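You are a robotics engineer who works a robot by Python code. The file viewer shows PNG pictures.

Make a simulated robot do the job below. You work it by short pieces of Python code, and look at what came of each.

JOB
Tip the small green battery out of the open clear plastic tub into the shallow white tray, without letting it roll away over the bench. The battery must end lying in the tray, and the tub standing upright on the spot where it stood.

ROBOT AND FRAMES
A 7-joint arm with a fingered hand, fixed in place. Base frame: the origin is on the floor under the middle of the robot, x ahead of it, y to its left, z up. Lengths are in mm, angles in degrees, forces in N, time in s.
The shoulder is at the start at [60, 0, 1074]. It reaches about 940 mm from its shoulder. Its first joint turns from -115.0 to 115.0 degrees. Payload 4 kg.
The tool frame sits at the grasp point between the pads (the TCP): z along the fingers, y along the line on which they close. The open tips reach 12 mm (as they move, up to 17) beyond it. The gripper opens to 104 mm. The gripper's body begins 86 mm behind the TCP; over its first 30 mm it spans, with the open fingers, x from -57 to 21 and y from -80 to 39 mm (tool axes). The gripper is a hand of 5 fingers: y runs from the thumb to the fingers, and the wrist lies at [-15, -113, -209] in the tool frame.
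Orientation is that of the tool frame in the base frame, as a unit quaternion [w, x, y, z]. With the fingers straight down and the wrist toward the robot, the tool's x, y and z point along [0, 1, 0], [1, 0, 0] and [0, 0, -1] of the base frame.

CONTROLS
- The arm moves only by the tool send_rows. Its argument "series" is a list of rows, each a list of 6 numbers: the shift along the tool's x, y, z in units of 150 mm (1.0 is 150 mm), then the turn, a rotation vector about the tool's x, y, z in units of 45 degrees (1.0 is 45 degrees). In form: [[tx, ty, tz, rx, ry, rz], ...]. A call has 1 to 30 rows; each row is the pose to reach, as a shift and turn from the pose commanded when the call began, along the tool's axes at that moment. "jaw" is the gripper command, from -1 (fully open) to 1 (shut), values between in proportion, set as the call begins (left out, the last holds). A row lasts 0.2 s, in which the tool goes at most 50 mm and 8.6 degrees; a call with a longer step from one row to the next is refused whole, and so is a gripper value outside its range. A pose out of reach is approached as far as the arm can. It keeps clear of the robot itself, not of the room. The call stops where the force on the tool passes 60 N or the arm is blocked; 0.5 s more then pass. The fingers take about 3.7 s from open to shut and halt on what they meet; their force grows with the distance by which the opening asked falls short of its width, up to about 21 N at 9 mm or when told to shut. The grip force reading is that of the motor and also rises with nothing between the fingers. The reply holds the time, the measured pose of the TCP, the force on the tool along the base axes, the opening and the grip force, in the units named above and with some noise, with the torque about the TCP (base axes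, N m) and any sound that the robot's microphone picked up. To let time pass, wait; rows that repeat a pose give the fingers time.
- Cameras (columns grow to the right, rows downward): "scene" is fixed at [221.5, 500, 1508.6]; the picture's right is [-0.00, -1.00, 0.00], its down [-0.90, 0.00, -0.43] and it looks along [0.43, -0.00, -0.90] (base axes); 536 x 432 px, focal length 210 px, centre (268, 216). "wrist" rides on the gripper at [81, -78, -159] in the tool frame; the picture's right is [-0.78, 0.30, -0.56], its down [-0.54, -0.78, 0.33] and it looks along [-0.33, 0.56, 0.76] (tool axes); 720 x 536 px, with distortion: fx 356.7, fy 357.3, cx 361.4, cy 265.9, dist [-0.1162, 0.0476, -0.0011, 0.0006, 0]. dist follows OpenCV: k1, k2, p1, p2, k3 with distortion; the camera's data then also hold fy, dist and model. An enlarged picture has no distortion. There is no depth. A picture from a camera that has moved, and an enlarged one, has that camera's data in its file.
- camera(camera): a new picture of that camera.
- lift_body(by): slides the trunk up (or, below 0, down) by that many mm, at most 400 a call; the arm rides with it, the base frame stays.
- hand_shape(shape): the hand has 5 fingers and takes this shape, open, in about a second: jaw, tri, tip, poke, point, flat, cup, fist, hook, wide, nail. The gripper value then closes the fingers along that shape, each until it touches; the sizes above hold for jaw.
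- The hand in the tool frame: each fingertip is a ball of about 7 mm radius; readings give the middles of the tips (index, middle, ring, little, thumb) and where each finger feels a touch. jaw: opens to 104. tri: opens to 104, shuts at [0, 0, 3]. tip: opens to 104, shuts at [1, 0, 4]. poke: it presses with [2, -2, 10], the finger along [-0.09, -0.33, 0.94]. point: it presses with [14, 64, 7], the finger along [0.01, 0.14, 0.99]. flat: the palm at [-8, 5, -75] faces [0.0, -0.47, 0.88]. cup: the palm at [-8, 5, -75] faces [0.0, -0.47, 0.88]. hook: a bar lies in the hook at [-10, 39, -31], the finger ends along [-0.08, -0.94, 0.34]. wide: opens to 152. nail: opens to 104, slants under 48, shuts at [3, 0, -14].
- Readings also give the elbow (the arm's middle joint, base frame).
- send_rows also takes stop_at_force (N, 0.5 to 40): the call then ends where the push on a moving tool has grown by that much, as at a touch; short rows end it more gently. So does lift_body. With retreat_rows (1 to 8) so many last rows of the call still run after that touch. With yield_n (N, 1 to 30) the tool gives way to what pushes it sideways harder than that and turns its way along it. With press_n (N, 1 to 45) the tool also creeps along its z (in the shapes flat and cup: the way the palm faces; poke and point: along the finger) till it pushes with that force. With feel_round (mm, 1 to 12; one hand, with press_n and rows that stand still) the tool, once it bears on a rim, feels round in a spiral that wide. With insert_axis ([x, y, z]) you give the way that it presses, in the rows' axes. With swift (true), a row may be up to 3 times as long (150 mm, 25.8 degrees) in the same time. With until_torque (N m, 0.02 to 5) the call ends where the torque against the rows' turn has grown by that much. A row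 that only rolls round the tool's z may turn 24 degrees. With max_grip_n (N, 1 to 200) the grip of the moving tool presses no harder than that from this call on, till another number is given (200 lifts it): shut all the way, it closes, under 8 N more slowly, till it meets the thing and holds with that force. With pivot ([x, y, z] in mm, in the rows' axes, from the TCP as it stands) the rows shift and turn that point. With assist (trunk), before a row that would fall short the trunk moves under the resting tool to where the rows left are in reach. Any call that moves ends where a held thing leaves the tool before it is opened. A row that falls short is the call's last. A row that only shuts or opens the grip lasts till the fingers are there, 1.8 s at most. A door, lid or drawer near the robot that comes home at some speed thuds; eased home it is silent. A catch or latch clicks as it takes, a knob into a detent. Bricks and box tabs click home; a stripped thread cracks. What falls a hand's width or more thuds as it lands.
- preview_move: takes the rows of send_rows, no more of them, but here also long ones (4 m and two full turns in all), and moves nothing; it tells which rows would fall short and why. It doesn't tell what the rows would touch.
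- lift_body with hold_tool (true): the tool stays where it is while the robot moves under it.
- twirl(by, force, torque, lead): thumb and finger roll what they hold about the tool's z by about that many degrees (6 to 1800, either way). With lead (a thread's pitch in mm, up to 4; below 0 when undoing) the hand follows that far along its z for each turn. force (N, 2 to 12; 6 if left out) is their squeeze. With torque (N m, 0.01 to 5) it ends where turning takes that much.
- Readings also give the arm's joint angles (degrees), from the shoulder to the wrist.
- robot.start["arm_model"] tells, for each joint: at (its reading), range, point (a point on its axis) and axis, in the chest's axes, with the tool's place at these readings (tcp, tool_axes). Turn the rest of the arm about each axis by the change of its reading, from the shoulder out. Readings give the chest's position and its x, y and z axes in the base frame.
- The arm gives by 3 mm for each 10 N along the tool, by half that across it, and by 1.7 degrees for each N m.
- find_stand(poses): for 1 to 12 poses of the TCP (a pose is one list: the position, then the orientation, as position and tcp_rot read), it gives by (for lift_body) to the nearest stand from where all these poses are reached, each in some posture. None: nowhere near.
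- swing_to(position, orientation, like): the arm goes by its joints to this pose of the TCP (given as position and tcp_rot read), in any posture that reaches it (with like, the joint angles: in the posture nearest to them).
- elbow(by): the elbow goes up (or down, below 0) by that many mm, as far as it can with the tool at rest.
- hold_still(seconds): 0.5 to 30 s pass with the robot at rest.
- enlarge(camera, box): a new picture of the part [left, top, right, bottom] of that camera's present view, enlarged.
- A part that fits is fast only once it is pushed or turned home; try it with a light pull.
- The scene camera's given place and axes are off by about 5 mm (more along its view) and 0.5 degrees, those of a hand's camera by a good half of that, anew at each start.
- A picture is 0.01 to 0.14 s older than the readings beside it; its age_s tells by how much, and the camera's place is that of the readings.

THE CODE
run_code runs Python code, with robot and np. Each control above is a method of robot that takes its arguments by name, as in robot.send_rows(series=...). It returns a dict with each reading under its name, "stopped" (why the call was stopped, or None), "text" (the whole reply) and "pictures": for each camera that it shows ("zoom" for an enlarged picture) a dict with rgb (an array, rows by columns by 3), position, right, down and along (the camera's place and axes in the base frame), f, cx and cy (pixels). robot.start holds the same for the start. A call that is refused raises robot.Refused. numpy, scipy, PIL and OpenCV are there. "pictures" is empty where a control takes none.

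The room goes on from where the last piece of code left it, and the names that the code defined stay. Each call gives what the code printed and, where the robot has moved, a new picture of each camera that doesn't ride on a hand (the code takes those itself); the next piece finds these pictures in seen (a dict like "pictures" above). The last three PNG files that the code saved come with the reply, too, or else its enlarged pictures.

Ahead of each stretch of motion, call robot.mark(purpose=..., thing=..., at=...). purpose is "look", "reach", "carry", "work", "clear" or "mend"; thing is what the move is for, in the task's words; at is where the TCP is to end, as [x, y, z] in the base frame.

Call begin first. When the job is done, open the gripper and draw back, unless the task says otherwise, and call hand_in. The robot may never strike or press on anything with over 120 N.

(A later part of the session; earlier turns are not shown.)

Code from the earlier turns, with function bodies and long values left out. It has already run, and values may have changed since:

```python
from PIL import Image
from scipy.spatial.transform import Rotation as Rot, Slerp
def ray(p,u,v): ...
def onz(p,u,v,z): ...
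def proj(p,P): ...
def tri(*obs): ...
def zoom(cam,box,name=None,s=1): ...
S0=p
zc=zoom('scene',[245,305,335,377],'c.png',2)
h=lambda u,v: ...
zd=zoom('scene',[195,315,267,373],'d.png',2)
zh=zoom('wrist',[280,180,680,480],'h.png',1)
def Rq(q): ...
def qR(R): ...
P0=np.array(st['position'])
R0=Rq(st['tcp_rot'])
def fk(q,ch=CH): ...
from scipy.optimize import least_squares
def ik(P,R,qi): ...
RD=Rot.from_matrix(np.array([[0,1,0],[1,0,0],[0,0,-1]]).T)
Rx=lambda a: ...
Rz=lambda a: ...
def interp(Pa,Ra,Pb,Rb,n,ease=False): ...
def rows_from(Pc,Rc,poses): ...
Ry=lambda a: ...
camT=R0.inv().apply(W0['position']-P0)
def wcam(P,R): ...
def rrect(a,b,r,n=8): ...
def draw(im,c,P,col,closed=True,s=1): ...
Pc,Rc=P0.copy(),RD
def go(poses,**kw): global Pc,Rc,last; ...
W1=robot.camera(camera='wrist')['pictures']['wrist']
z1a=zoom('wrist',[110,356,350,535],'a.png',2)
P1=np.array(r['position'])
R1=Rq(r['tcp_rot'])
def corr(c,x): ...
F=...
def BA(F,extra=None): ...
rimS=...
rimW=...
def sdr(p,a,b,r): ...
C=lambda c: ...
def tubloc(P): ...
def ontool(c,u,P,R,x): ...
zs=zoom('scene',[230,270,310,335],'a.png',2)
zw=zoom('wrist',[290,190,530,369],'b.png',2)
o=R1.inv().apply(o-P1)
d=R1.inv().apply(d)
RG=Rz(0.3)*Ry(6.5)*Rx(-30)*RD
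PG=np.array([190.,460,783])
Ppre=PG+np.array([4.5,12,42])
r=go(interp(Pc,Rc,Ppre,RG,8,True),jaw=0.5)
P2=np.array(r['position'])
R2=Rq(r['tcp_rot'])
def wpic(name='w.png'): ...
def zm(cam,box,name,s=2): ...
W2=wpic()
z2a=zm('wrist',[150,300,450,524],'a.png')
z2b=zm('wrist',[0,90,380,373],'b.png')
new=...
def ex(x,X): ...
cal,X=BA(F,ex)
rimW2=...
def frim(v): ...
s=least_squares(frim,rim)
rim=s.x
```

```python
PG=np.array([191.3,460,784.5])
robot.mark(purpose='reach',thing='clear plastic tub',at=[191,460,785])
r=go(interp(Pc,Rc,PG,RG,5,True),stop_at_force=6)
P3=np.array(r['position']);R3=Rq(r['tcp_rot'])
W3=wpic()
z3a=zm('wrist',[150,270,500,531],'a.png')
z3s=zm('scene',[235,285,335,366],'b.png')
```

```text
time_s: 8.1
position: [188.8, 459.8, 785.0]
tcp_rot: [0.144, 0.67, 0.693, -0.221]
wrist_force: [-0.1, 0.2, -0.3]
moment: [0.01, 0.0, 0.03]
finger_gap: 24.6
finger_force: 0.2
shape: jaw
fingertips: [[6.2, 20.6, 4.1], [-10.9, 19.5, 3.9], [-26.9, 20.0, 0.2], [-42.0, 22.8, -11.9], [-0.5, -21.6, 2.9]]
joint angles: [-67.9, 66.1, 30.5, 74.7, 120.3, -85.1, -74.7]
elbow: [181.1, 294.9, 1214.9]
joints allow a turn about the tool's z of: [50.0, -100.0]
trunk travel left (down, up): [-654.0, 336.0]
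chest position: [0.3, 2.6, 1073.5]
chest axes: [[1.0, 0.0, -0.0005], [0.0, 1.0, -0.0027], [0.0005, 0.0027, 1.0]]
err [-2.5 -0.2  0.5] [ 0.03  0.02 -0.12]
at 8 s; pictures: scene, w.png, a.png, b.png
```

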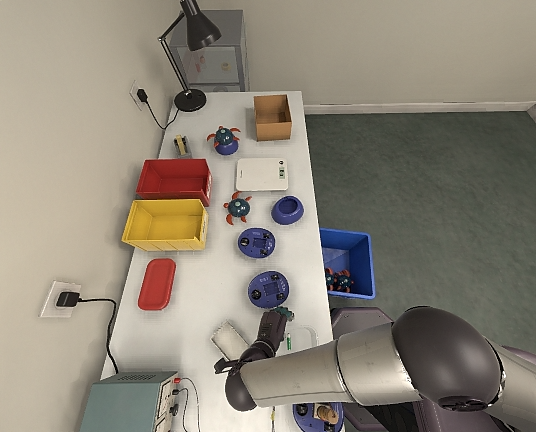

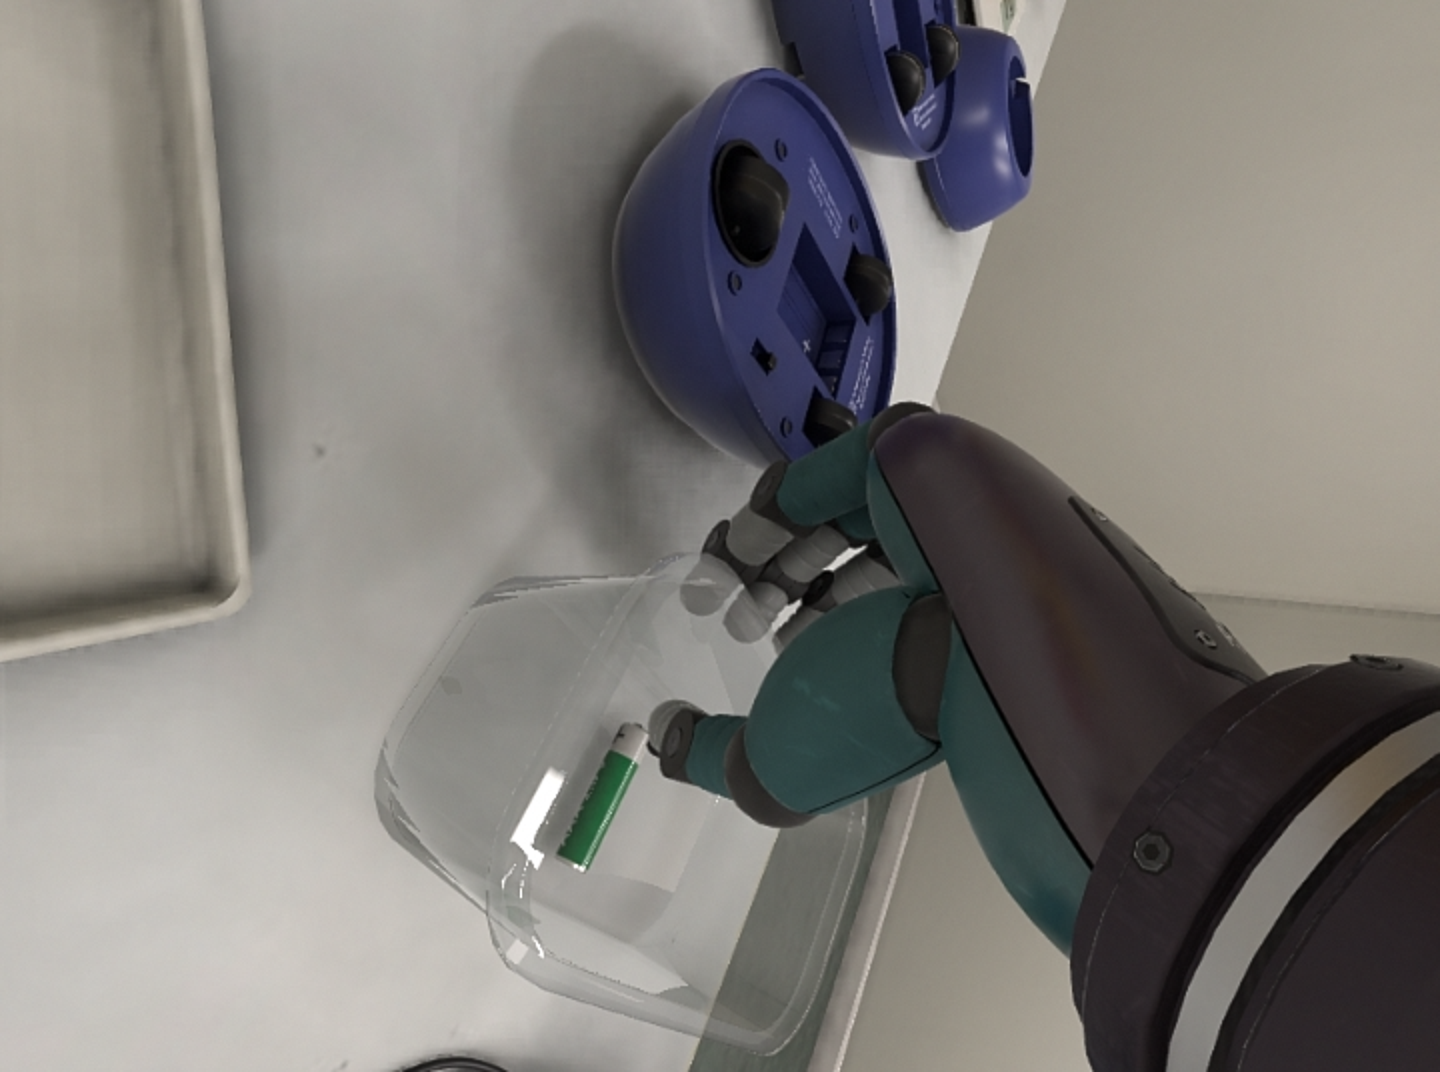

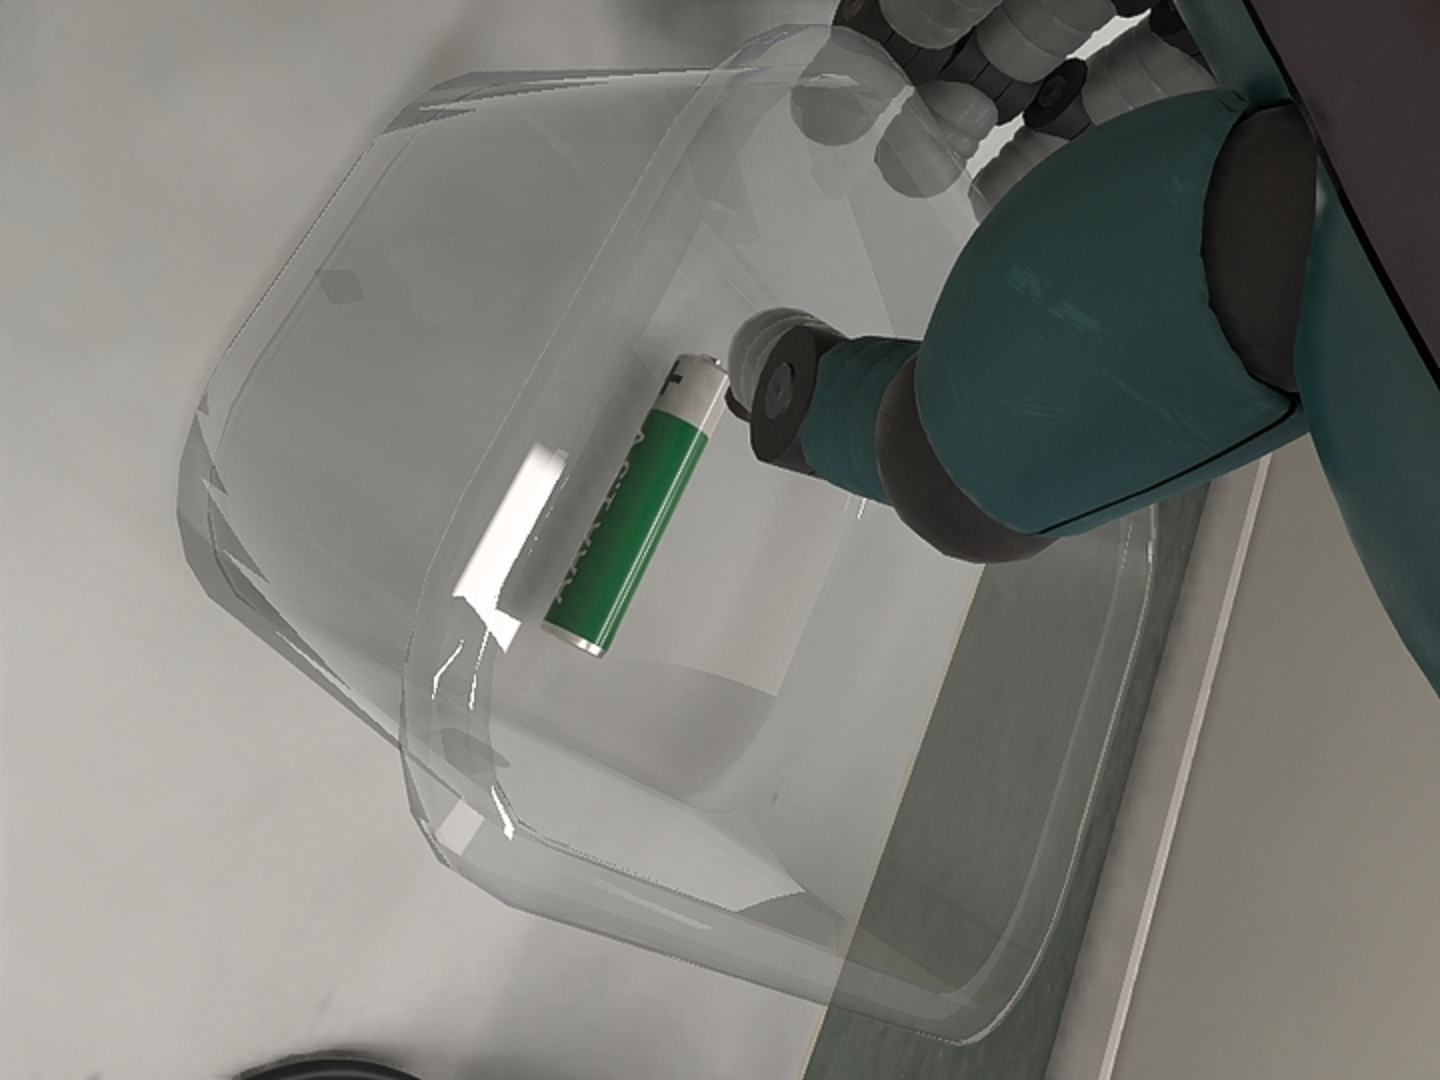

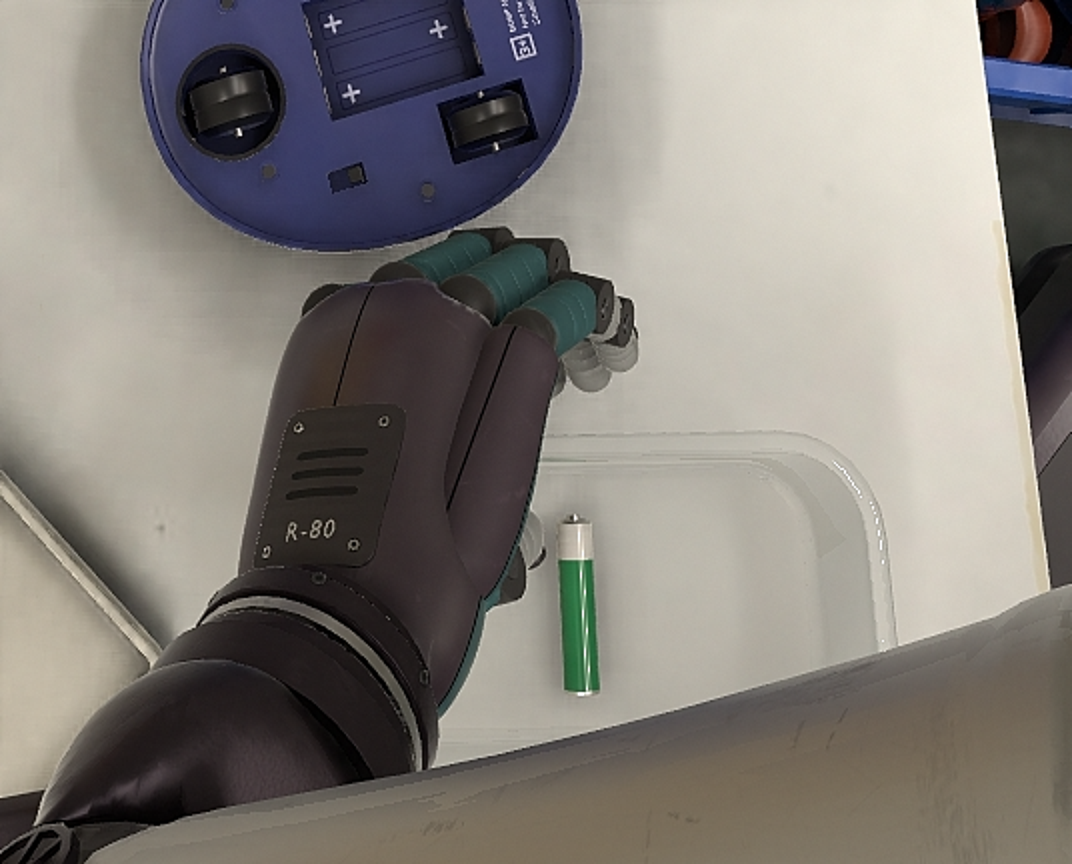

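```python
robot.mark(purpose='reach',thing='clear plastic tub',at=[191,460,785])
PG=PG+[1,0,0]
r=go([(PG,RG)]*5,jaw=1,max_grip_n=15)
P4=np.array(r['position']);R4=Rq(r['tcp_rot'])
W4=wpic()
z4a=zm('wrist',[150,270,500,531],'a.png')
z4s=zm('scene',[235,285,335,366],'b.png')
```

```text
time_s: 9.7
position: [191.0, 460.1, 784.1]
tcp_rot: [0.144, 0.67, 0.694, -0.221]
wrist_force: [1.2, -0.3, 0.5]
mean force: [-0.06, -0.04, 0.32]
moment: [0.09, -0.02, 0.01]
finger_gap: 0.0
finger_force: 15.0
shape: jaw
fingertips: [[4.8, 4.4, 4.8], [-10.4, 4.7, 2.1], [-26.9, 3.3, 1.1], [-43.7, 0.9, -13.0], [-0.4, -7.5, 3.0]]
touch: [[6.4, 0.8, 4.6], [-11.2, -0.9, 1.5], [-27.5, -0.9, -1.2], -, [0.5, -2.6, 2.9]]
joint angles: [-67.8, 66.0, 30.5, 74.8, 120.2, -85.0, -74.7]
elbow: [181.0, 293.7, 1214.4]
joints allow a turn about the tool's z of: [50.0, -100.0]
trunk travel left (down, up): [-654.0, 336.0]
chest position: [0.3, 2.6, 1073.5]
chest axes: [[1.0, 0.0, -0.0005], [0.0, 1.0, -0.0027], [0.0005, 0.0027, 1.0]]
err [-1.3  0.1 -0.4] [ 0.05  0.03 -0.04]
at 10 s; pictures: scene, w.png, a.png, b.png
```

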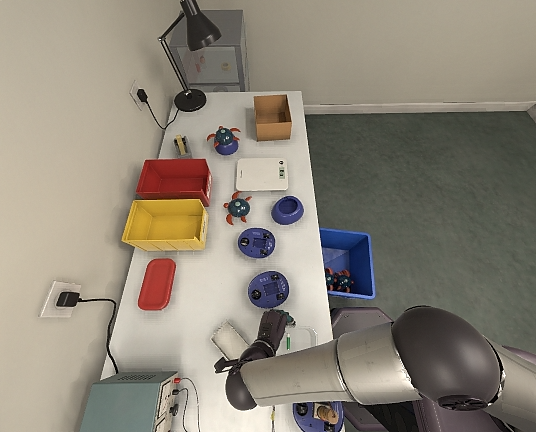

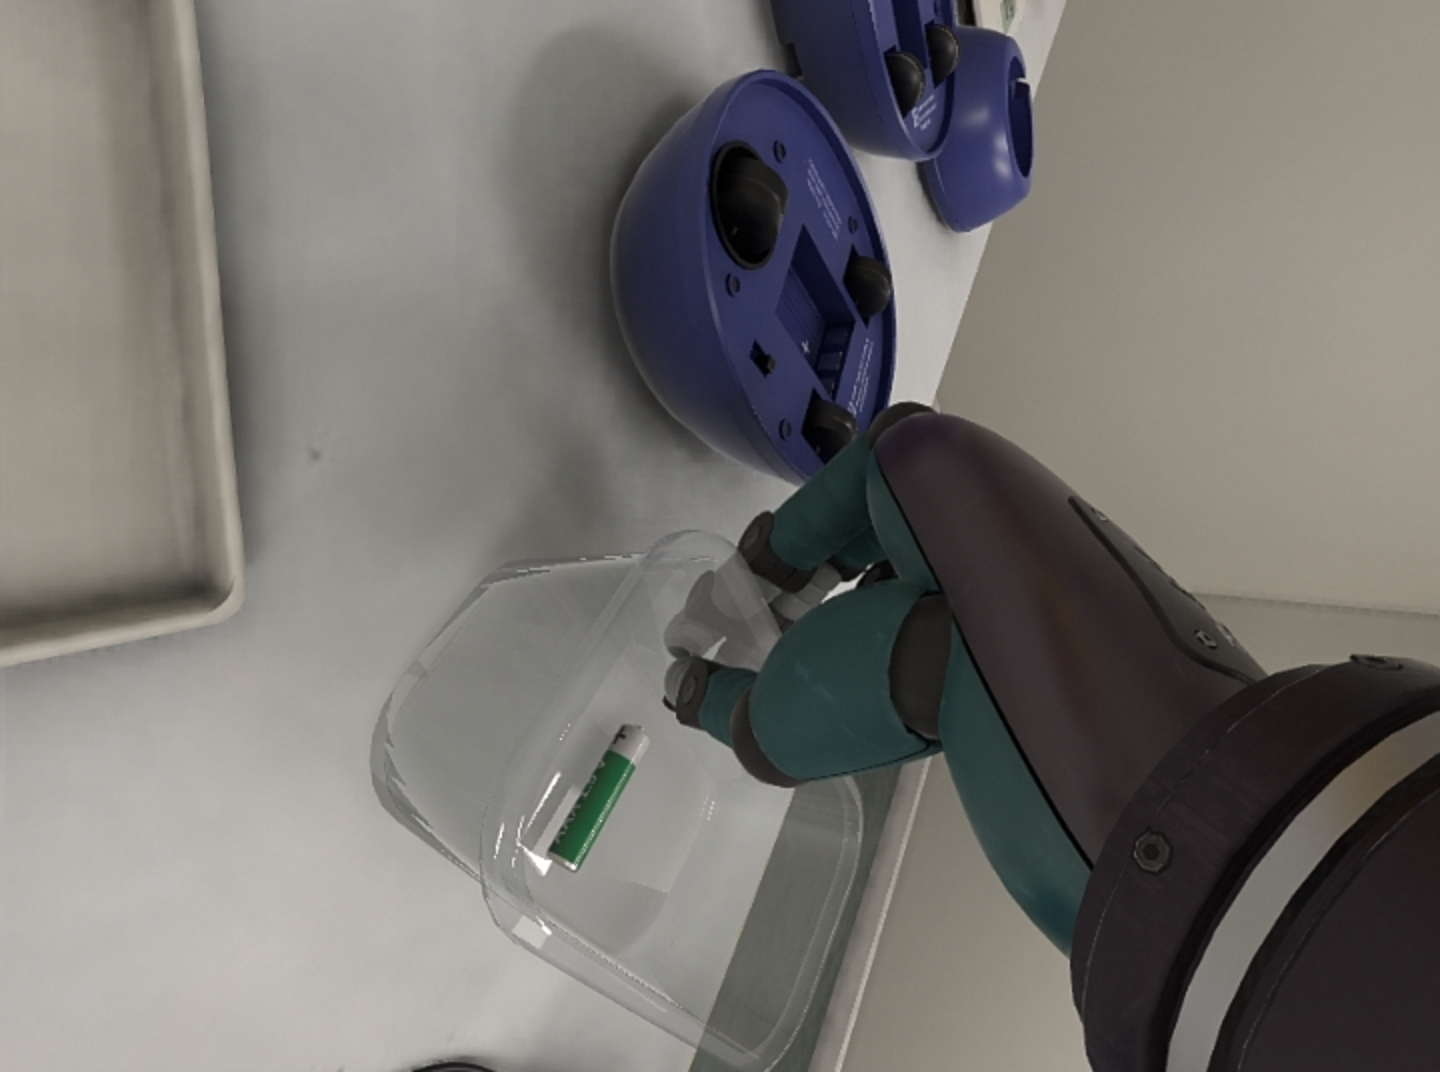

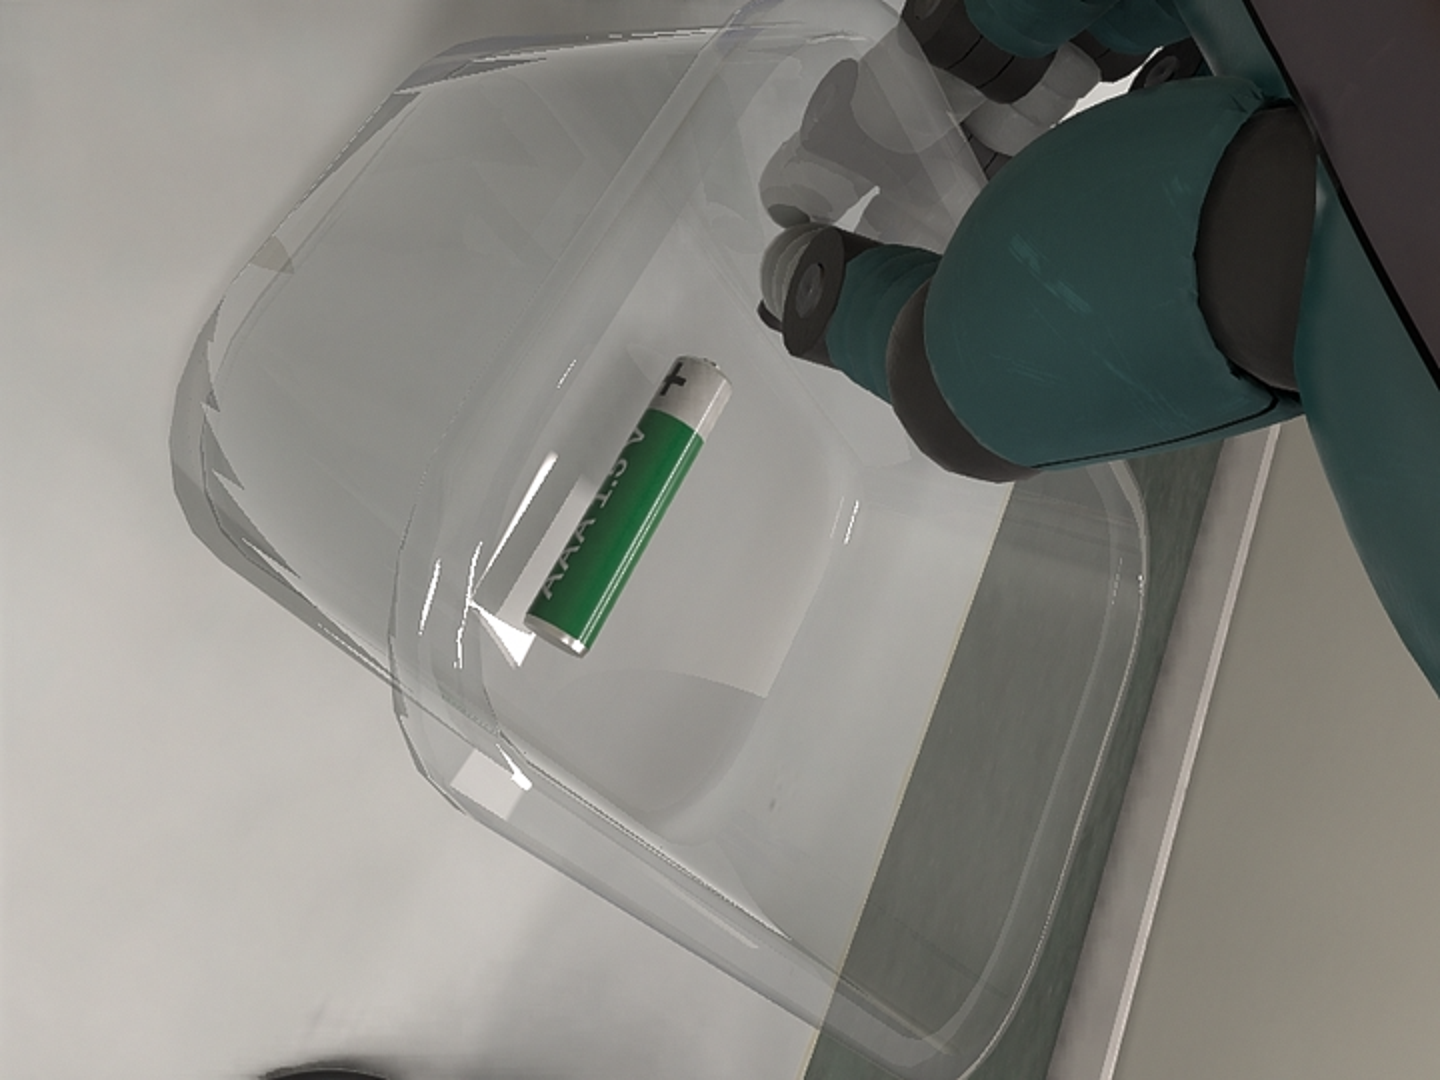

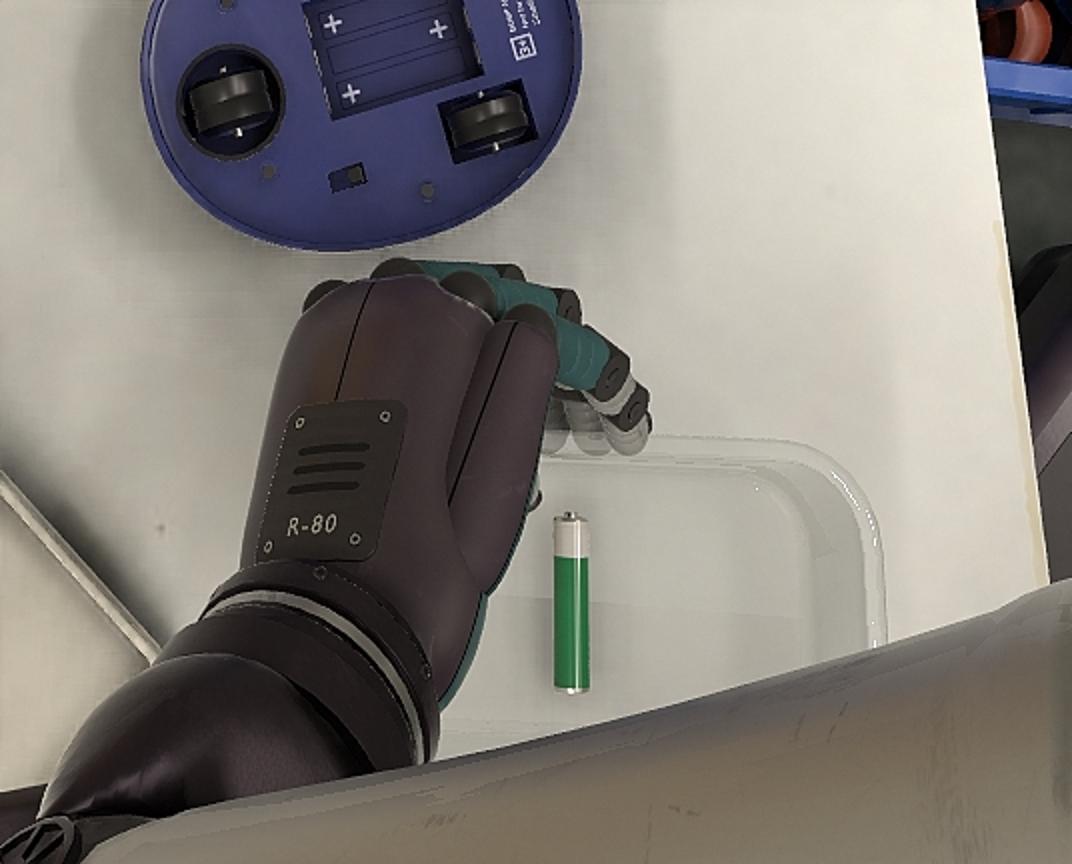

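```python
robot.mark(purpose='carry',thing='clear plastic tub',at=[192,470,824])
r=go([(PG+[0,y,z],RG) for y,z in [(0,4),(0.5,12),(2,22),(5,32),(10,40)]])
P5=np.array(r['position']);R5=Rq(r['tcp_rot'])
W5=wpic()
z5a=zm('wrist',[140,245,530,536],'a.png')
z5s=zm('scene',[235,285,335,366],'b.png')
```

```text
time_s: 11.2
position: [191.3, 470.9, 825.3]
tcp_rot: [0.144, 0.67, 0.694, -0.22]
wrist_force: [-0.8, 0.5, 0.1]
moment: [-0.02, -0.04, -0.01]
finger_gap: 0.0
finger_force: 14.8
shape: jaw
fingertips: [[7.8, 5.3, 5.0], [-10.4, 4.7, 2.1], [-28.0, 2.2, 0.3], [-43.7, 0.9, -13.0], [-0.4, -7.5, 3.0]]
touch: [[7.9, -0.7, 5.6], [-11.4, -1.4, 1.6], [-28.1, -1.1, -1.3], -, [-0.4, -2.9, 3.7]]
joint angles: [-67.5, 62.7, 32.1, 73.4, 121.4, -88.8, -77.6]
elbow: [181.1, 286.0, 1235.0]
joints allow a turn about the tool's z of: [50.0, -100.0]
trunk travel left (down, up): [-654.0, 336.0]
chest position: [0.3, 2.6, 1073.5]
chest axes: [[1.0, 0.0, -0.0005], [0.0, 1.0, -0.0027], [0.0005, 0.0027, 1.0]]
err [-1.   0.9  0.8] [ 0.13 -0.04 -0.02]
at 11 s; pictures: scene, w.png, a.png, b.png
```

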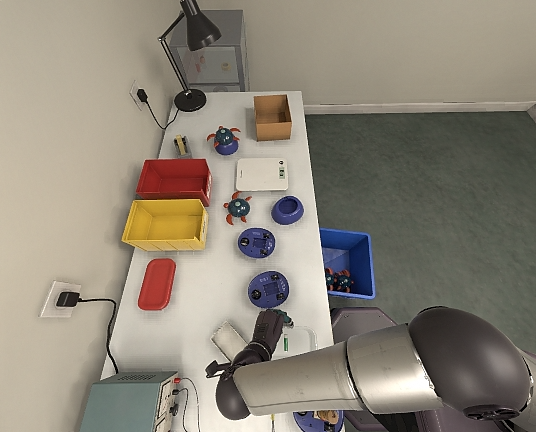

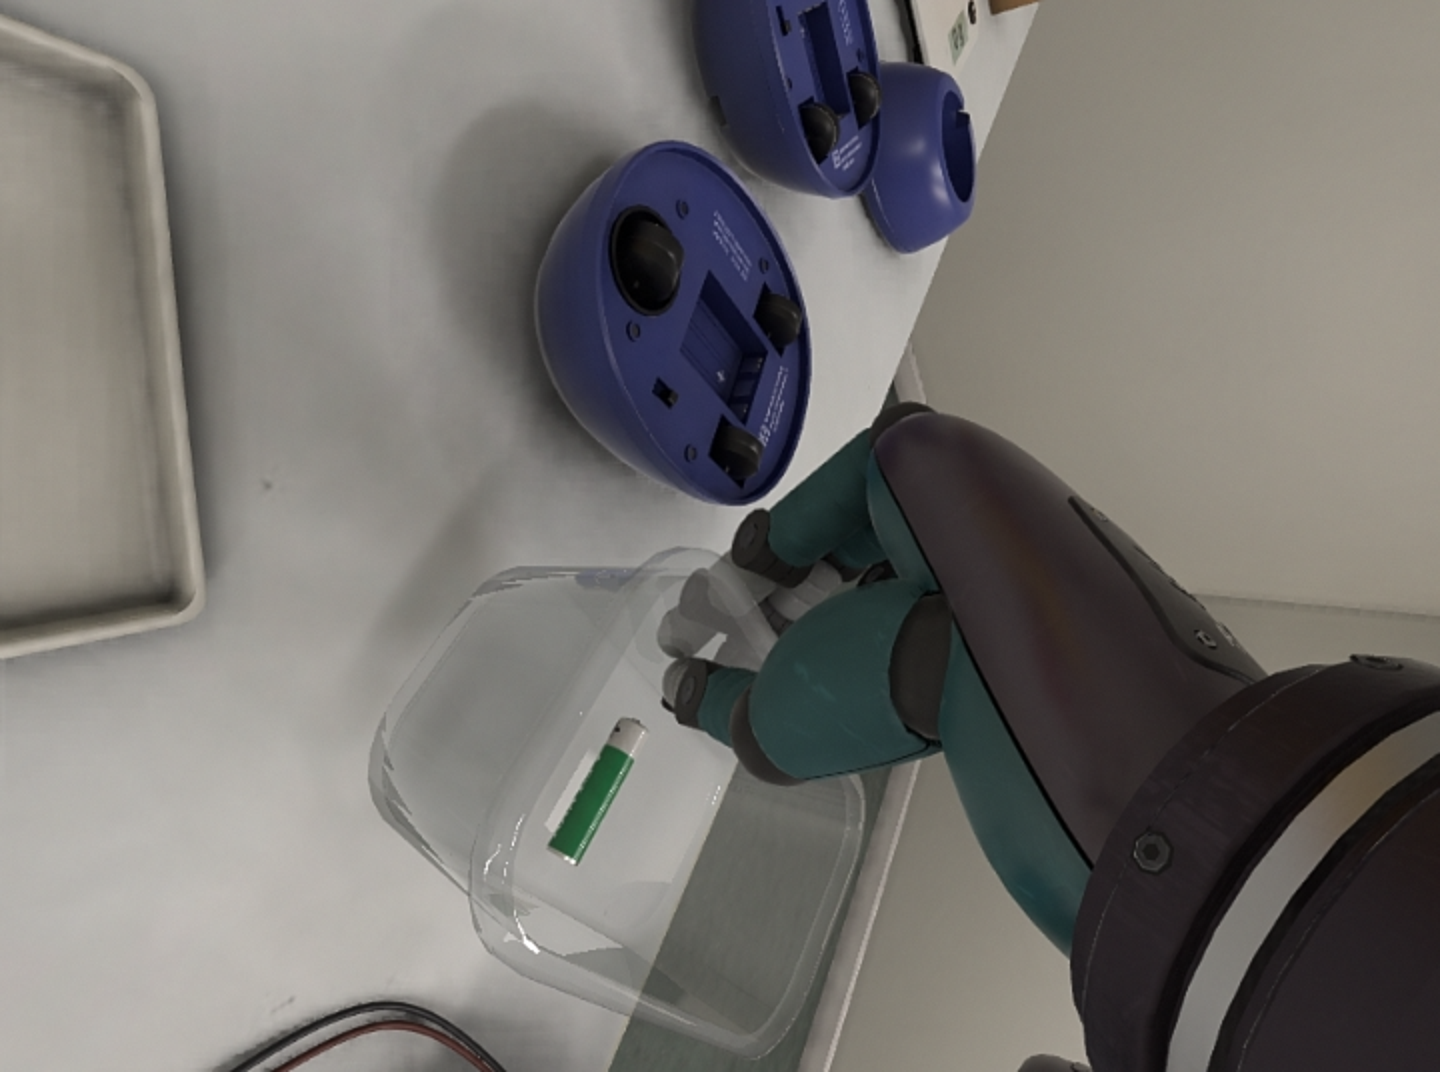

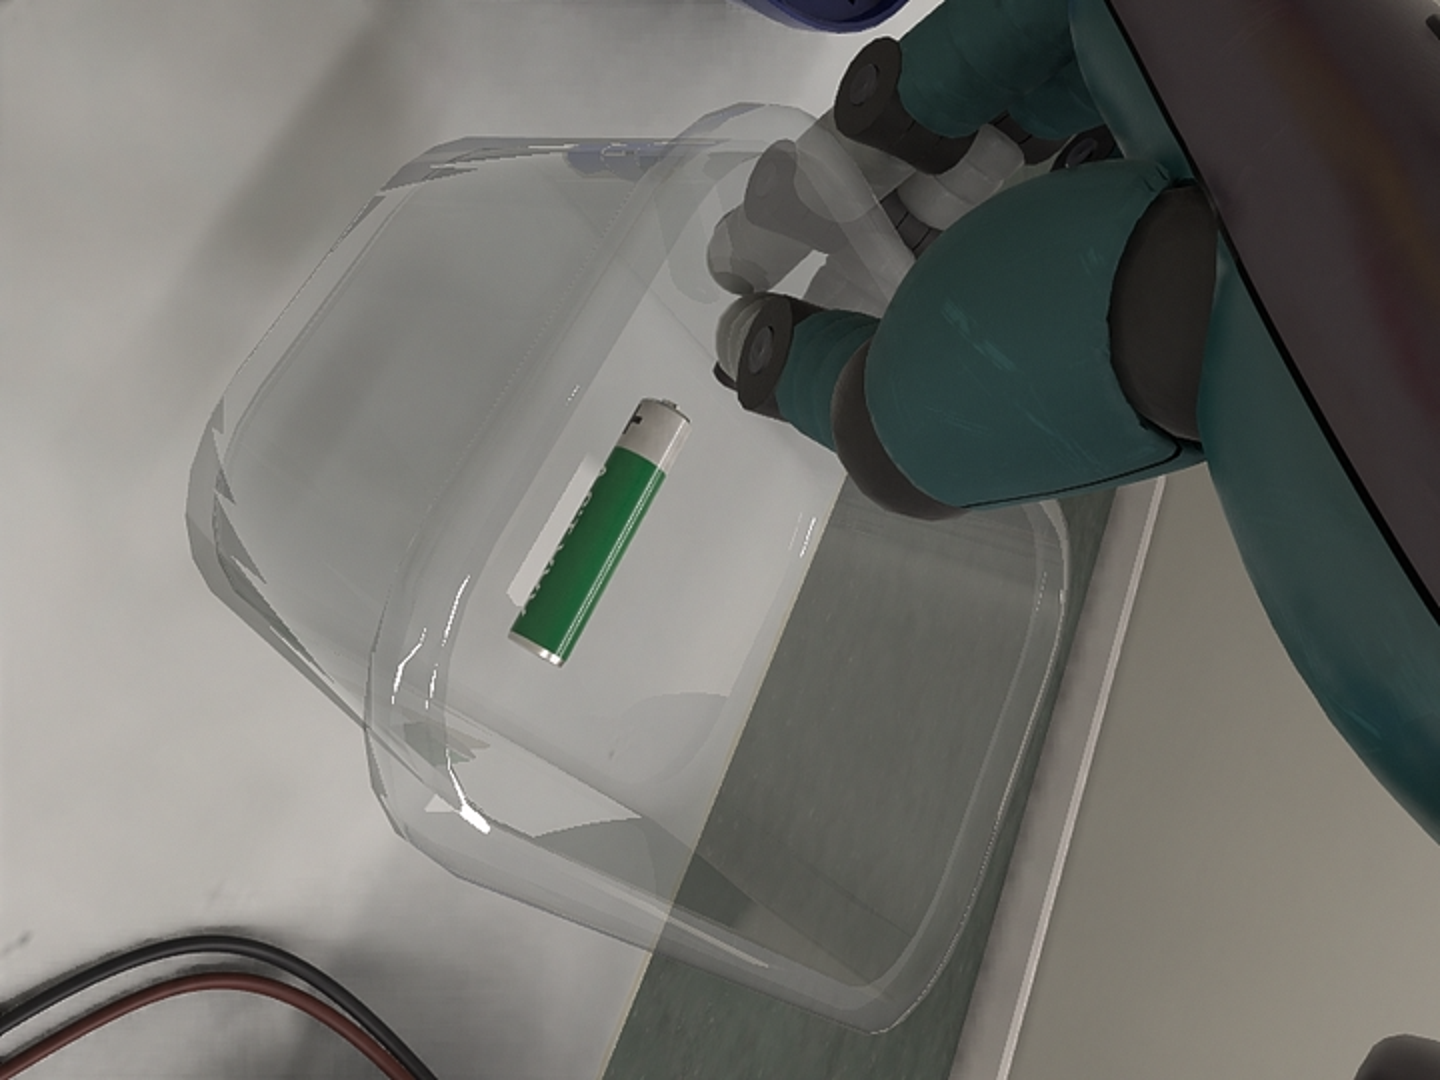

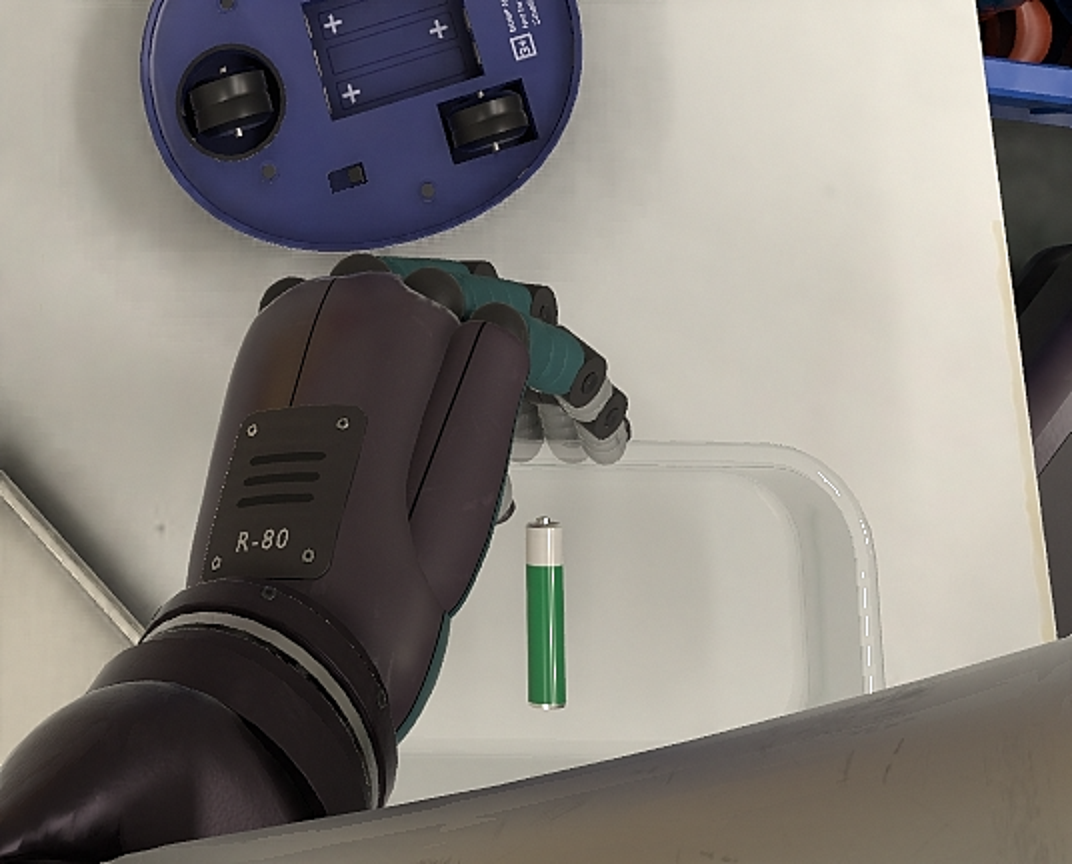

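```python
ZB=749.2
Pt0=np.array([rim[0],rim[1],ZB]);Rt0=Rz(rim[3]);HR=rim[2]-ZB
def ringres(c,us,Pt,Rt,z,dims):
    out=[]
    for u in us:
        o,d=ray(c,*u);o=Rt.inv().apply(o-Pt);d=Rt.inv().apply(d);Q=o+d*(z-o[2])/d[2];out.append(sdr(Q[:2],*dims))
    return np.array(out)
bot3=[h(*q) for q in [(470,72),(410,102),(300,240),(215,378),(180,460),(178,520),(205,592)]]
bot2=[h(*q) for q in [(290,35),(200,165),(115,292),(78,375),(74,440),(103,507)]]
s=least_squares(lambda d:np.r_[ringres(C(z3a),bot3,Pt0,Rt0,2,d),ringres(C(z2a),bot2,Pt0,Rt0,2,d)],[35,71,17]);print(s.x,s.fun.std());BOT=s.x
def fitpose(obs,Pt,Rt,P,R):
    obs=[(C(c),[h(*q) for q in us],k) for c,us,k in obs]
    def f(v):
        p=Pt+v[:3];rr=Rt*Rot.from_rotvec(np.radians(v[3:]))
        return np.concatenate([ringres(c,us,p,rr,*((HR,rim[4:]) if k=='r' else (2,BOT))) for c,us,k in obs]+[v/8])
    s=least_squares(f,np.zeros(6));print('delta',s.x,'rms',s.fun.std())
    p=Pt+s.x[:3];rr=Rt*Rot.from_rotvec(np.radians(s.x[3:]))
    return R.inv().apply(p-P),R.inv()*rr
_=fitpose([(z3a,[(790,25),(730,47),(580,285),(430,565),(402,720),(440,860),(505,905),(700,970),(960,1044),(1030,975),(1090,800),(1157,530),(950,145)],'r'),(z3a,[(470,72),(410,102),(300,240),(215,378),(180,460),(178,520),(205,592)],'b'),(z3s,[(560,435),(780,430),(850,462),(885,520),(898,630)],'r')],Pt0,Rt0,P3,R3)
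Ph,Rh=fitpose([(z5a,[(745,103),(690,125),(550,318),(385,610),(366,700),(400,833),(460,878),(650,950),(878,1034),(950,965),(1005,820),(1069,570),(880,205)],'r'),(z5a,[(465,138),(408,163),(310,280),(225,392),(192,462),(186,520),(210,590)],'b'),(z5s,[(640,440),(760,442),(835,473),(872,535),(885,680)],'r')],Pt0+P5-P4,Rt0,P5,R5)
print(Ph,Rh.inv().apply(-Ph))
T=np.array([onz(C(zd),*h(*q),764) for q in [(467,78),(830,487),(580,792),(217,355)]]);TC=T.mean(0);print(T,TC)
Ti=np.array([onz(C(zd),*h(*q),765) for q in [(467,101),(806,490),(580,768),(236,355)]]);print(Ti.mean(0),[np.linalg.norm(Ti[i]-Ti[(i+1)%4]) for i in range(4)])
zp=zm('scene',[70,340,200,432],'a.png')
for zz in [750,800,850,880,900]: print(zz,[onz(C(S0),*q,zz)[:2] for q in [(177.5,371.5),(161,383),(94,384),(116,372)]])
```

```text
[35.46 71.82 21.02] 0.6987864603007349
delta [ 1.15  0.35 -0.19 -0.37 -0.56 -0.26] rms 0.5115671941730254
delta [ 2.04  1.33 -1.27 -0.55 -1.79 -1.64] rms 0.4552804159798179
[  2.76 -33.21  44.73] [38.06 20.61 35.19]
[[212.74 634.61 764.  ]
 [137.49 555.46 764.  ]
 [ 87.08 603.23 764.  ]
 [162.13 682.42 764.  ]] [149.86 618.93 764.  ]
[149.71 618.98 765.  ] [np.float64(102.62240189523564), np.float64(63.02680123928937), np.float64(103.25380065162457), np.float64(63.90756525048851)]
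750 [array([ 78.22, 771.66]), array([ 51.37, 814.86]), array([  51.12, 1009.05]), array([ 78.99, 953.63])]
800 [array([ 87.76, 753.65]), array([ 62.68, 794.  ]), array([ 62.45, 975.36]), array([ 88.48, 923.61])]
850 [array([ 97.3 , 735.64]), array([ 73.99, 773.14]), array([ 73.78, 941.68]), array([ 97.97, 893.58])]
880 [array([103.02, 724.84]), array([ 80.78, 760.62]), array([ 80.58, 921.47]), array([103.67, 875.57])]
900 [array([106.84, 717.63]), array([ 85.31, 752.27]), array([ 85.11, 907.99]), array([107.46, 863.56])]
at 11 s; pictures: a.png
```

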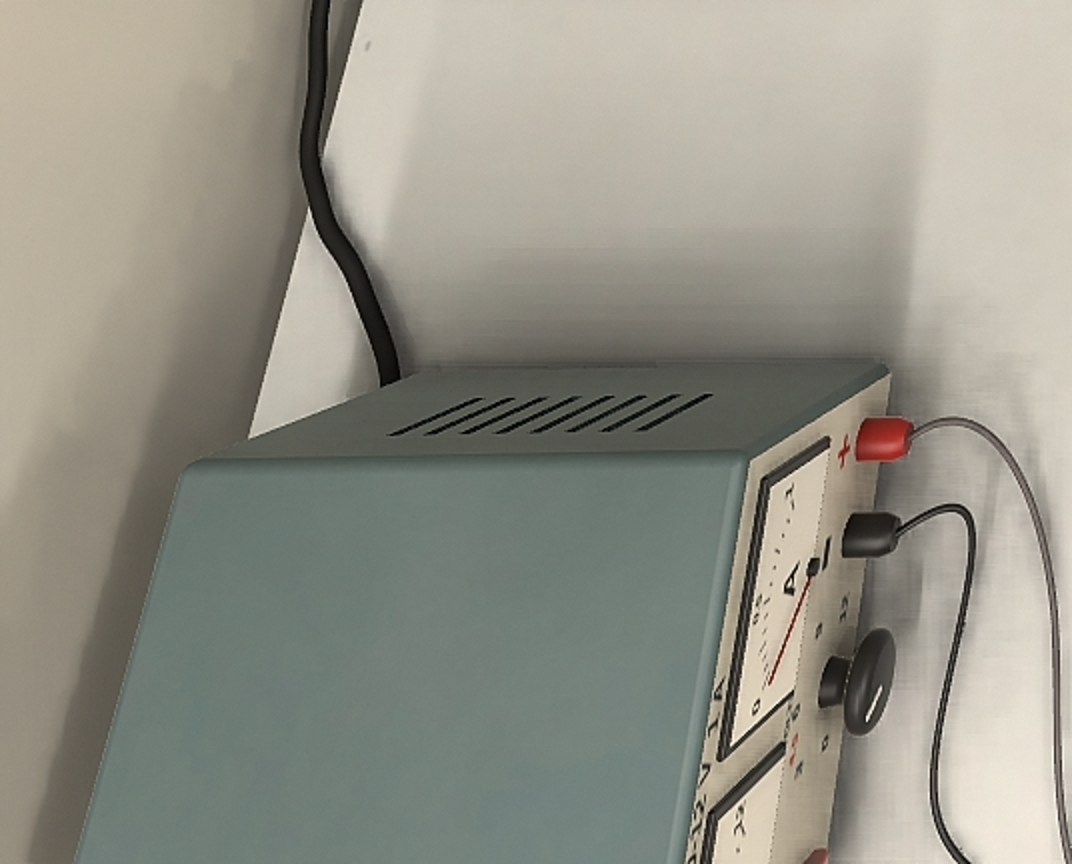

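```python
YAW=46.6;U=Rz(YAW).apply([0,-1,0]);V=Rz(YAW).apply([1,0,0]);LIP=np.array([0,-82,HR])
def dens(P,step=2):
    o=[]
    for a,b in zip(P,np.roll(P,-1,0)):
        n=max(1,int(np.linalg.norm(b-a)/step));o+=[a+(b-a)*t for t in np.arange(n)/n]
    return np.array(o)
TUB=np.vstack([dens(rrect(*rim[4:]))+[0,0,HR+d] for d in (-2,0,2)]+[dens(rrect(36+5.5*t,72+5*t,21))+[0,0,t*57] for t in np.linspace(0,1,24)])
def tool_from_tub(Pt,Rt):
    R=Rt*Rh.inv();return Pt-R.apply(Ph),R
def tub_from_tool(P,R): return P+R.apply(Ph),R*Rh
def pour(th,s,z,v=0):
    Q=Rz(YAW)*Rx(th);L=np.r_[TC[:2],z]+U*s+V*v;return tool_from_tub(L-Q.apply(LIP),Q)
def clear(P,R):
    Pt,Rt=tub_from_tool(P,R);Wp=Pt+Rt.apply(TUB)
    d=sdr(Rz(-YAW).apply(Wp-TC)[:,:2],52.5,32.5,5)
    tray=(np.hypot(d,np.maximum(Wp[:,2]-764,0))-2.2).min()
    return round(tray,1),round(Wp[:,2].min()-ZB,1)
Pa,Ra=pour(65,-20,786)
N=26;pathA=[]
Qs=Rc*Rh;e0=Qs.as_euler('yxz',degrees=True);print(e0)
for i in range(1,N+1):
    t=i/N;k=0.3*t+0.7*t*t*(3-2*t);kk=k**1.25
    Q=Rz(e0[2]+(YAW-e0[2])*k**1.5)*Rx(e0[1]+(65-e0[1])*kk)*Ry(e0[0]*max(0,1-3*t))
    P=Pc+(Pa-Pc)*k+np.array([0,0,14*np.sin(np.pi*k)])
    pathA.append((P,Q*Rh.inv()))
q=np.array(last['joint angles'])
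for P,R in pathA:
    q,e=ik(P,R,q);J=fk(q)[2]
    print(P.round(0),clear(P,R),'cam',(P+R.apply(camT)).round(0),'wr',J[5].round(0),'elb',J[3].round(0))
pb=[pour(th,-20,z) for th,z in [(72,775),(78,770),(85,768),(92,767),(100,766),(110,766)]]
for P,R in pb:
    q,e=ik(P,R,q);J=fk(q)[2]
    print(P.round(0),clear(P,R),'cam',(P+R.apply(camT)).round(0),'wr',J[5].round(0),'elb',J[3].round(0))
print(robot.preview_move(series=rows_from(Pc,Rc,pathA[1::2]+pb))['text'])
```

```text
[-1.75 -0.65 -1.31]
[191. 473. 826.] (np.float64(40.7), np.float64(39.2)) cam [122. 622. 931.] wr [ 100.  563. 1027.] elb [ 178.  289. 1230.]
[190. 478. 828.] (np.float64(38.4), np.float64(41.1)) cam [120. 626. 935.] wr [  99.  565. 1030.] elb [ 178.  289. 1231.]
[188. 484. 830.] (np.float64(36.7), np.float64(42.2)) cam [117. 629. 940.] wr [  97.  567. 1034.] elb [ 176.  289. 1232.]
[185. 491. 833.] (np.float64(36.4), np.float64(43.0)) cam [114. 633. 946.] wr [  94.  569. 1039.] elb [ 175.  289. 1233.]
[183. 499. 836.] (np.float64(38.3), np.float64(43.7)) cam [110. 637. 954.] wr [  91.  569. 1044.] elb [ 174.  288. 1236.]
[180. 508. 839.] (np.float64(42.7), np.float64(44.1)) cam [105. 640. 962.] wr [  88.  570. 1050.] elb [ 173.  287. 1239.]
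[177. 518. 842.] (np.float64(48.5), np.float64(44.3)) cam [ 99. 644. 971.] wr [  85.  569. 1056.] elb [ 172.  285. 1242.]
[173. 529. 846.] (np.float64(53.4), np.float64(44.2)) cam [ 93. 646. 980.] wr [  81.  567. 1062.] elb [ 171.  283. 1246.]
[169. 540. 849.] (np.float64(55.1), np.float64(43.8)) cam [ 87. 648. 989.] wr [  78.  565. 1068.] elb [ 171.  281. 1250.]
[166. 551. 853.] (np.float64(54.9), np.float64(42.9)) cam [ 81. 649. 999.] wr [  75.  562. 1073.] elb [ 170.  278. 1255.]
[162. 563. 856.] (np.float64(52.9), np.float64(41.7)) cam [  75.  649. 1008.] wr [  74.  558. 1077.] elb [ 171.  275. 1259.]
[158. 575. 859.] (np.float64(48.9), np.float64(40.3)) cam [  69.  648. 1016.] wr [  73.  553. 1080.] elb [ 172.  272. 1263.]
[154. 587. 861.] (np.float64(43.0), np.float64(38.6)) cam [  65.  647. 1024.] wr [  74.  549. 1082.] elb [ 174.  268. 1267.]
[150. 599. 863.] (np.float64(34.1), np.float64(36.7)) cam [  61.  645. 1031.] wr [  76.  544. 1083.] elb [ 177.  265. 1269.]
[146. 611. 865.] (np.float64(21.2), np.float64(34.6)) cam [  59.  642. 1037.] wr [  80.  539. 1083.] elb [ 180.  262. 1271.]
[142. 623. 866.] (np.float64(15.6), np.float64(32.6)) cam [  58.  640. 1042.] wr [  85.  535. 1081.] elb [ 185.  259. 1272.]
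[138. 634. 868.] (np.float64(13.5), np.float64(30.5)) cam [  59.  637. 1046.] wr [  92.  532. 1078.] elb [ 189.  257. 1272.]
[135. 645. 868.] (np.float64(11.6), np.float64(28.6)) cam [  61.  634. 1049.] wr [ 100.  529. 1074.] elb [ 195.  256. 1271.]
[131. 656. 869.] (np.float64(10.5), np.float64(26.9)) cam [  64.  632. 1051.] wr [ 109.  528. 1069.] elb [ 200.  255. 1268.]
[128. 665. 869.] (np.float64(8.9), np.float64(25.4)) cam [  68.  630. 1052.] wr [ 118.  528. 1063.] elb [ 206.  254. 1264.]
[125. 674. 869.] (np.float64(7.7), np.float64(24.2)) cam [  73.  629. 1052.] wr [ 128.  528. 1058.] elb [ 212.  254. 1259.]
[122. 683. 870.] (np.float64(11.8), np.float64(23.3)) cam [  78.  628. 1052.] wr [ 137.  530. 1052.] elb [ 219.  255. 1253.]
[120. 690. 870.] (np.float64(14.9), np.float64(22.6)) cam [  83.  628. 1051.] wr [ 145.  532. 1047.] elb [ 224.  256. 1246.]
[118. 696. 870.] (np.float64(17.0), np.float64(22.1)) cam [  87.  628. 1050.] wr [ 153.  534. 1042.] elb [ 230.  256. 1240.]
[117. 700. 870.] (np.float64(18.4), np.float64(21.9)) cam [  91.  628. 1049.] wr [ 159.  536. 1038.] elb [ 235.  257. 1234.]
[115. 704. 870.] (np.float64(19.2), np.float64(21.7)) cam [  94.  628. 1049.] wr [ 163.  538. 1035.] elb [ 240.  257. 1228.]
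[123. 696. 866.] (np.float64(10.7), np.float64(17.6)) cam [ 117.  606. 1039.] wr [ 185.  518. 1011.] elb [ 300.  232. 1177.]
[130. 690. 866.] (np.float64(7.2), np.float64(18.7)) cam [ 137.  587. 1032.] wr [202. 501. 993.] elb [ 335.  208. 1130.]
[139. 682. 868.] (np.float64(6.8), np.float64(18.7)) cam [ 160.  566. 1024.] wr [221. 483. 972.] elb [ 360.  179. 1077.]
[148. 673. 870.] (np.float64(7.3), np.float64(17.8)) cam [ 183.  544. 1013.] wr [238. 467. 950.] elb [ 371.  152. 1027.]
[159. 663. 871.] (np.float64(8.0), np.float64(16.5)) cam [207. 522. 997.] wr [255. 451. 921.] elb [371. 125. 975.]
[172. 650. 870.] (np.float64(8.8), np.float64(16.2)) cam [235. 495. 971.] wr [273. 435. 882.] elb [360.  98. 924.]
every row is in reach
fingertips at the last pose, as now bent (base frame): [[169.0, 658.0, 878.0], [174.0, 655.0, 860.0], [178.0, 652.0, 843.0], [189.0, 643.0, 830.0], [164.0, 646.0, 869.0]]
at 11 s; pictures: scene
```

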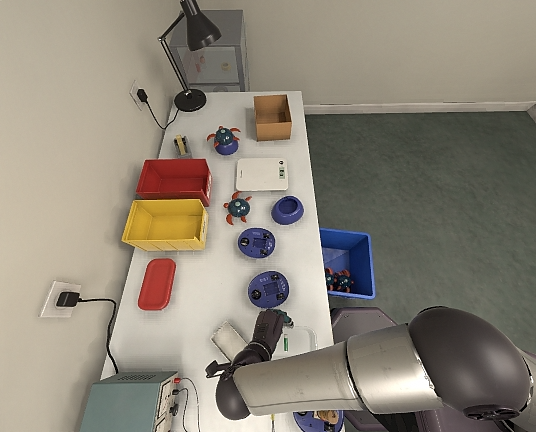

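```python
pathA=[]
for i in range(1,N+1):
    t=i/N;k=0.3*t+0.7*t*t*(3-2*t);kk=k**1.25
    Q=Rz(e0[2]+(YAW-e0[2])*k**1.5)*Rx(e0[1]+(65-e0[1])*kk)*Ry(e0[0]*max(0,1-3*t))
    pathA.append((Pc+(Pa-Pc)*k+np.array([0,0,20*np.sin(np.pi*k**1.6)]),Q*Rh.inv()))
print(min(clear(*p)[0] for p in pathA))
robot.mark(purpose='carry',thing='clear plastic tub',at=[float(v) for v in Pa.round()])
r=go(pathA)
P6=np.array(r['position']);R6=Rq(r['tcp_rot'])
W6=wpic()
z6a=zm('wrist',[140,245,530,536],'a.png')
z6s=zm('scene',[170,300,290,397],'b.png')
```

```text
13.5
time_s: 17.6
position: [115.3, 704.0, 869.0]
tcp_rot: [-0.297, 0.293, 0.905, 0.079]
wrist_force: [-0.2, -0.1, -1.4]
moment: [-0.01, -0.01, 0.01]
finger_gap: 0.0
finger_force: 15.0
shape: jaw
fingertips: [[6.6, 4.2, 4.2], [-10.1, 4.8, 2.1], [-28.0, 2.2, 0.3], [-42.1, 2.1, -13.0], [-0.4, -7.5, 3.0]]
touch: [[5.7, 0.3, 4.7], [-10.4, -1.1, 3.6], [-27.8, -1.8, -0.4], [-40.3, -0.1, -7.0], [-0.2, -3.7, 2.0]]
joint angles: [-56.2, 62.4, 39.0, 77.5, 88.7, -11.1, -72.9]
elbow: [232.1, 259.8, 1237.4]
joints allow a turn about the tool's z of: [100.0, -110.0]
trunk travel left (down, up): [-654.0, 336.0]
chest position: [0.5, 2.7, 1073.8]
chest axes: [[1.0, 0.0, -0.0007], [0.0, 1.0, -0.0028], [0.0007, 0.0028, 1.0]]
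err [-0.2   0.19 -0.7 ] [ 0.17 -0.06 -0.08]
at 18 s; pictures: scene, w.png, a.png, b.png
```

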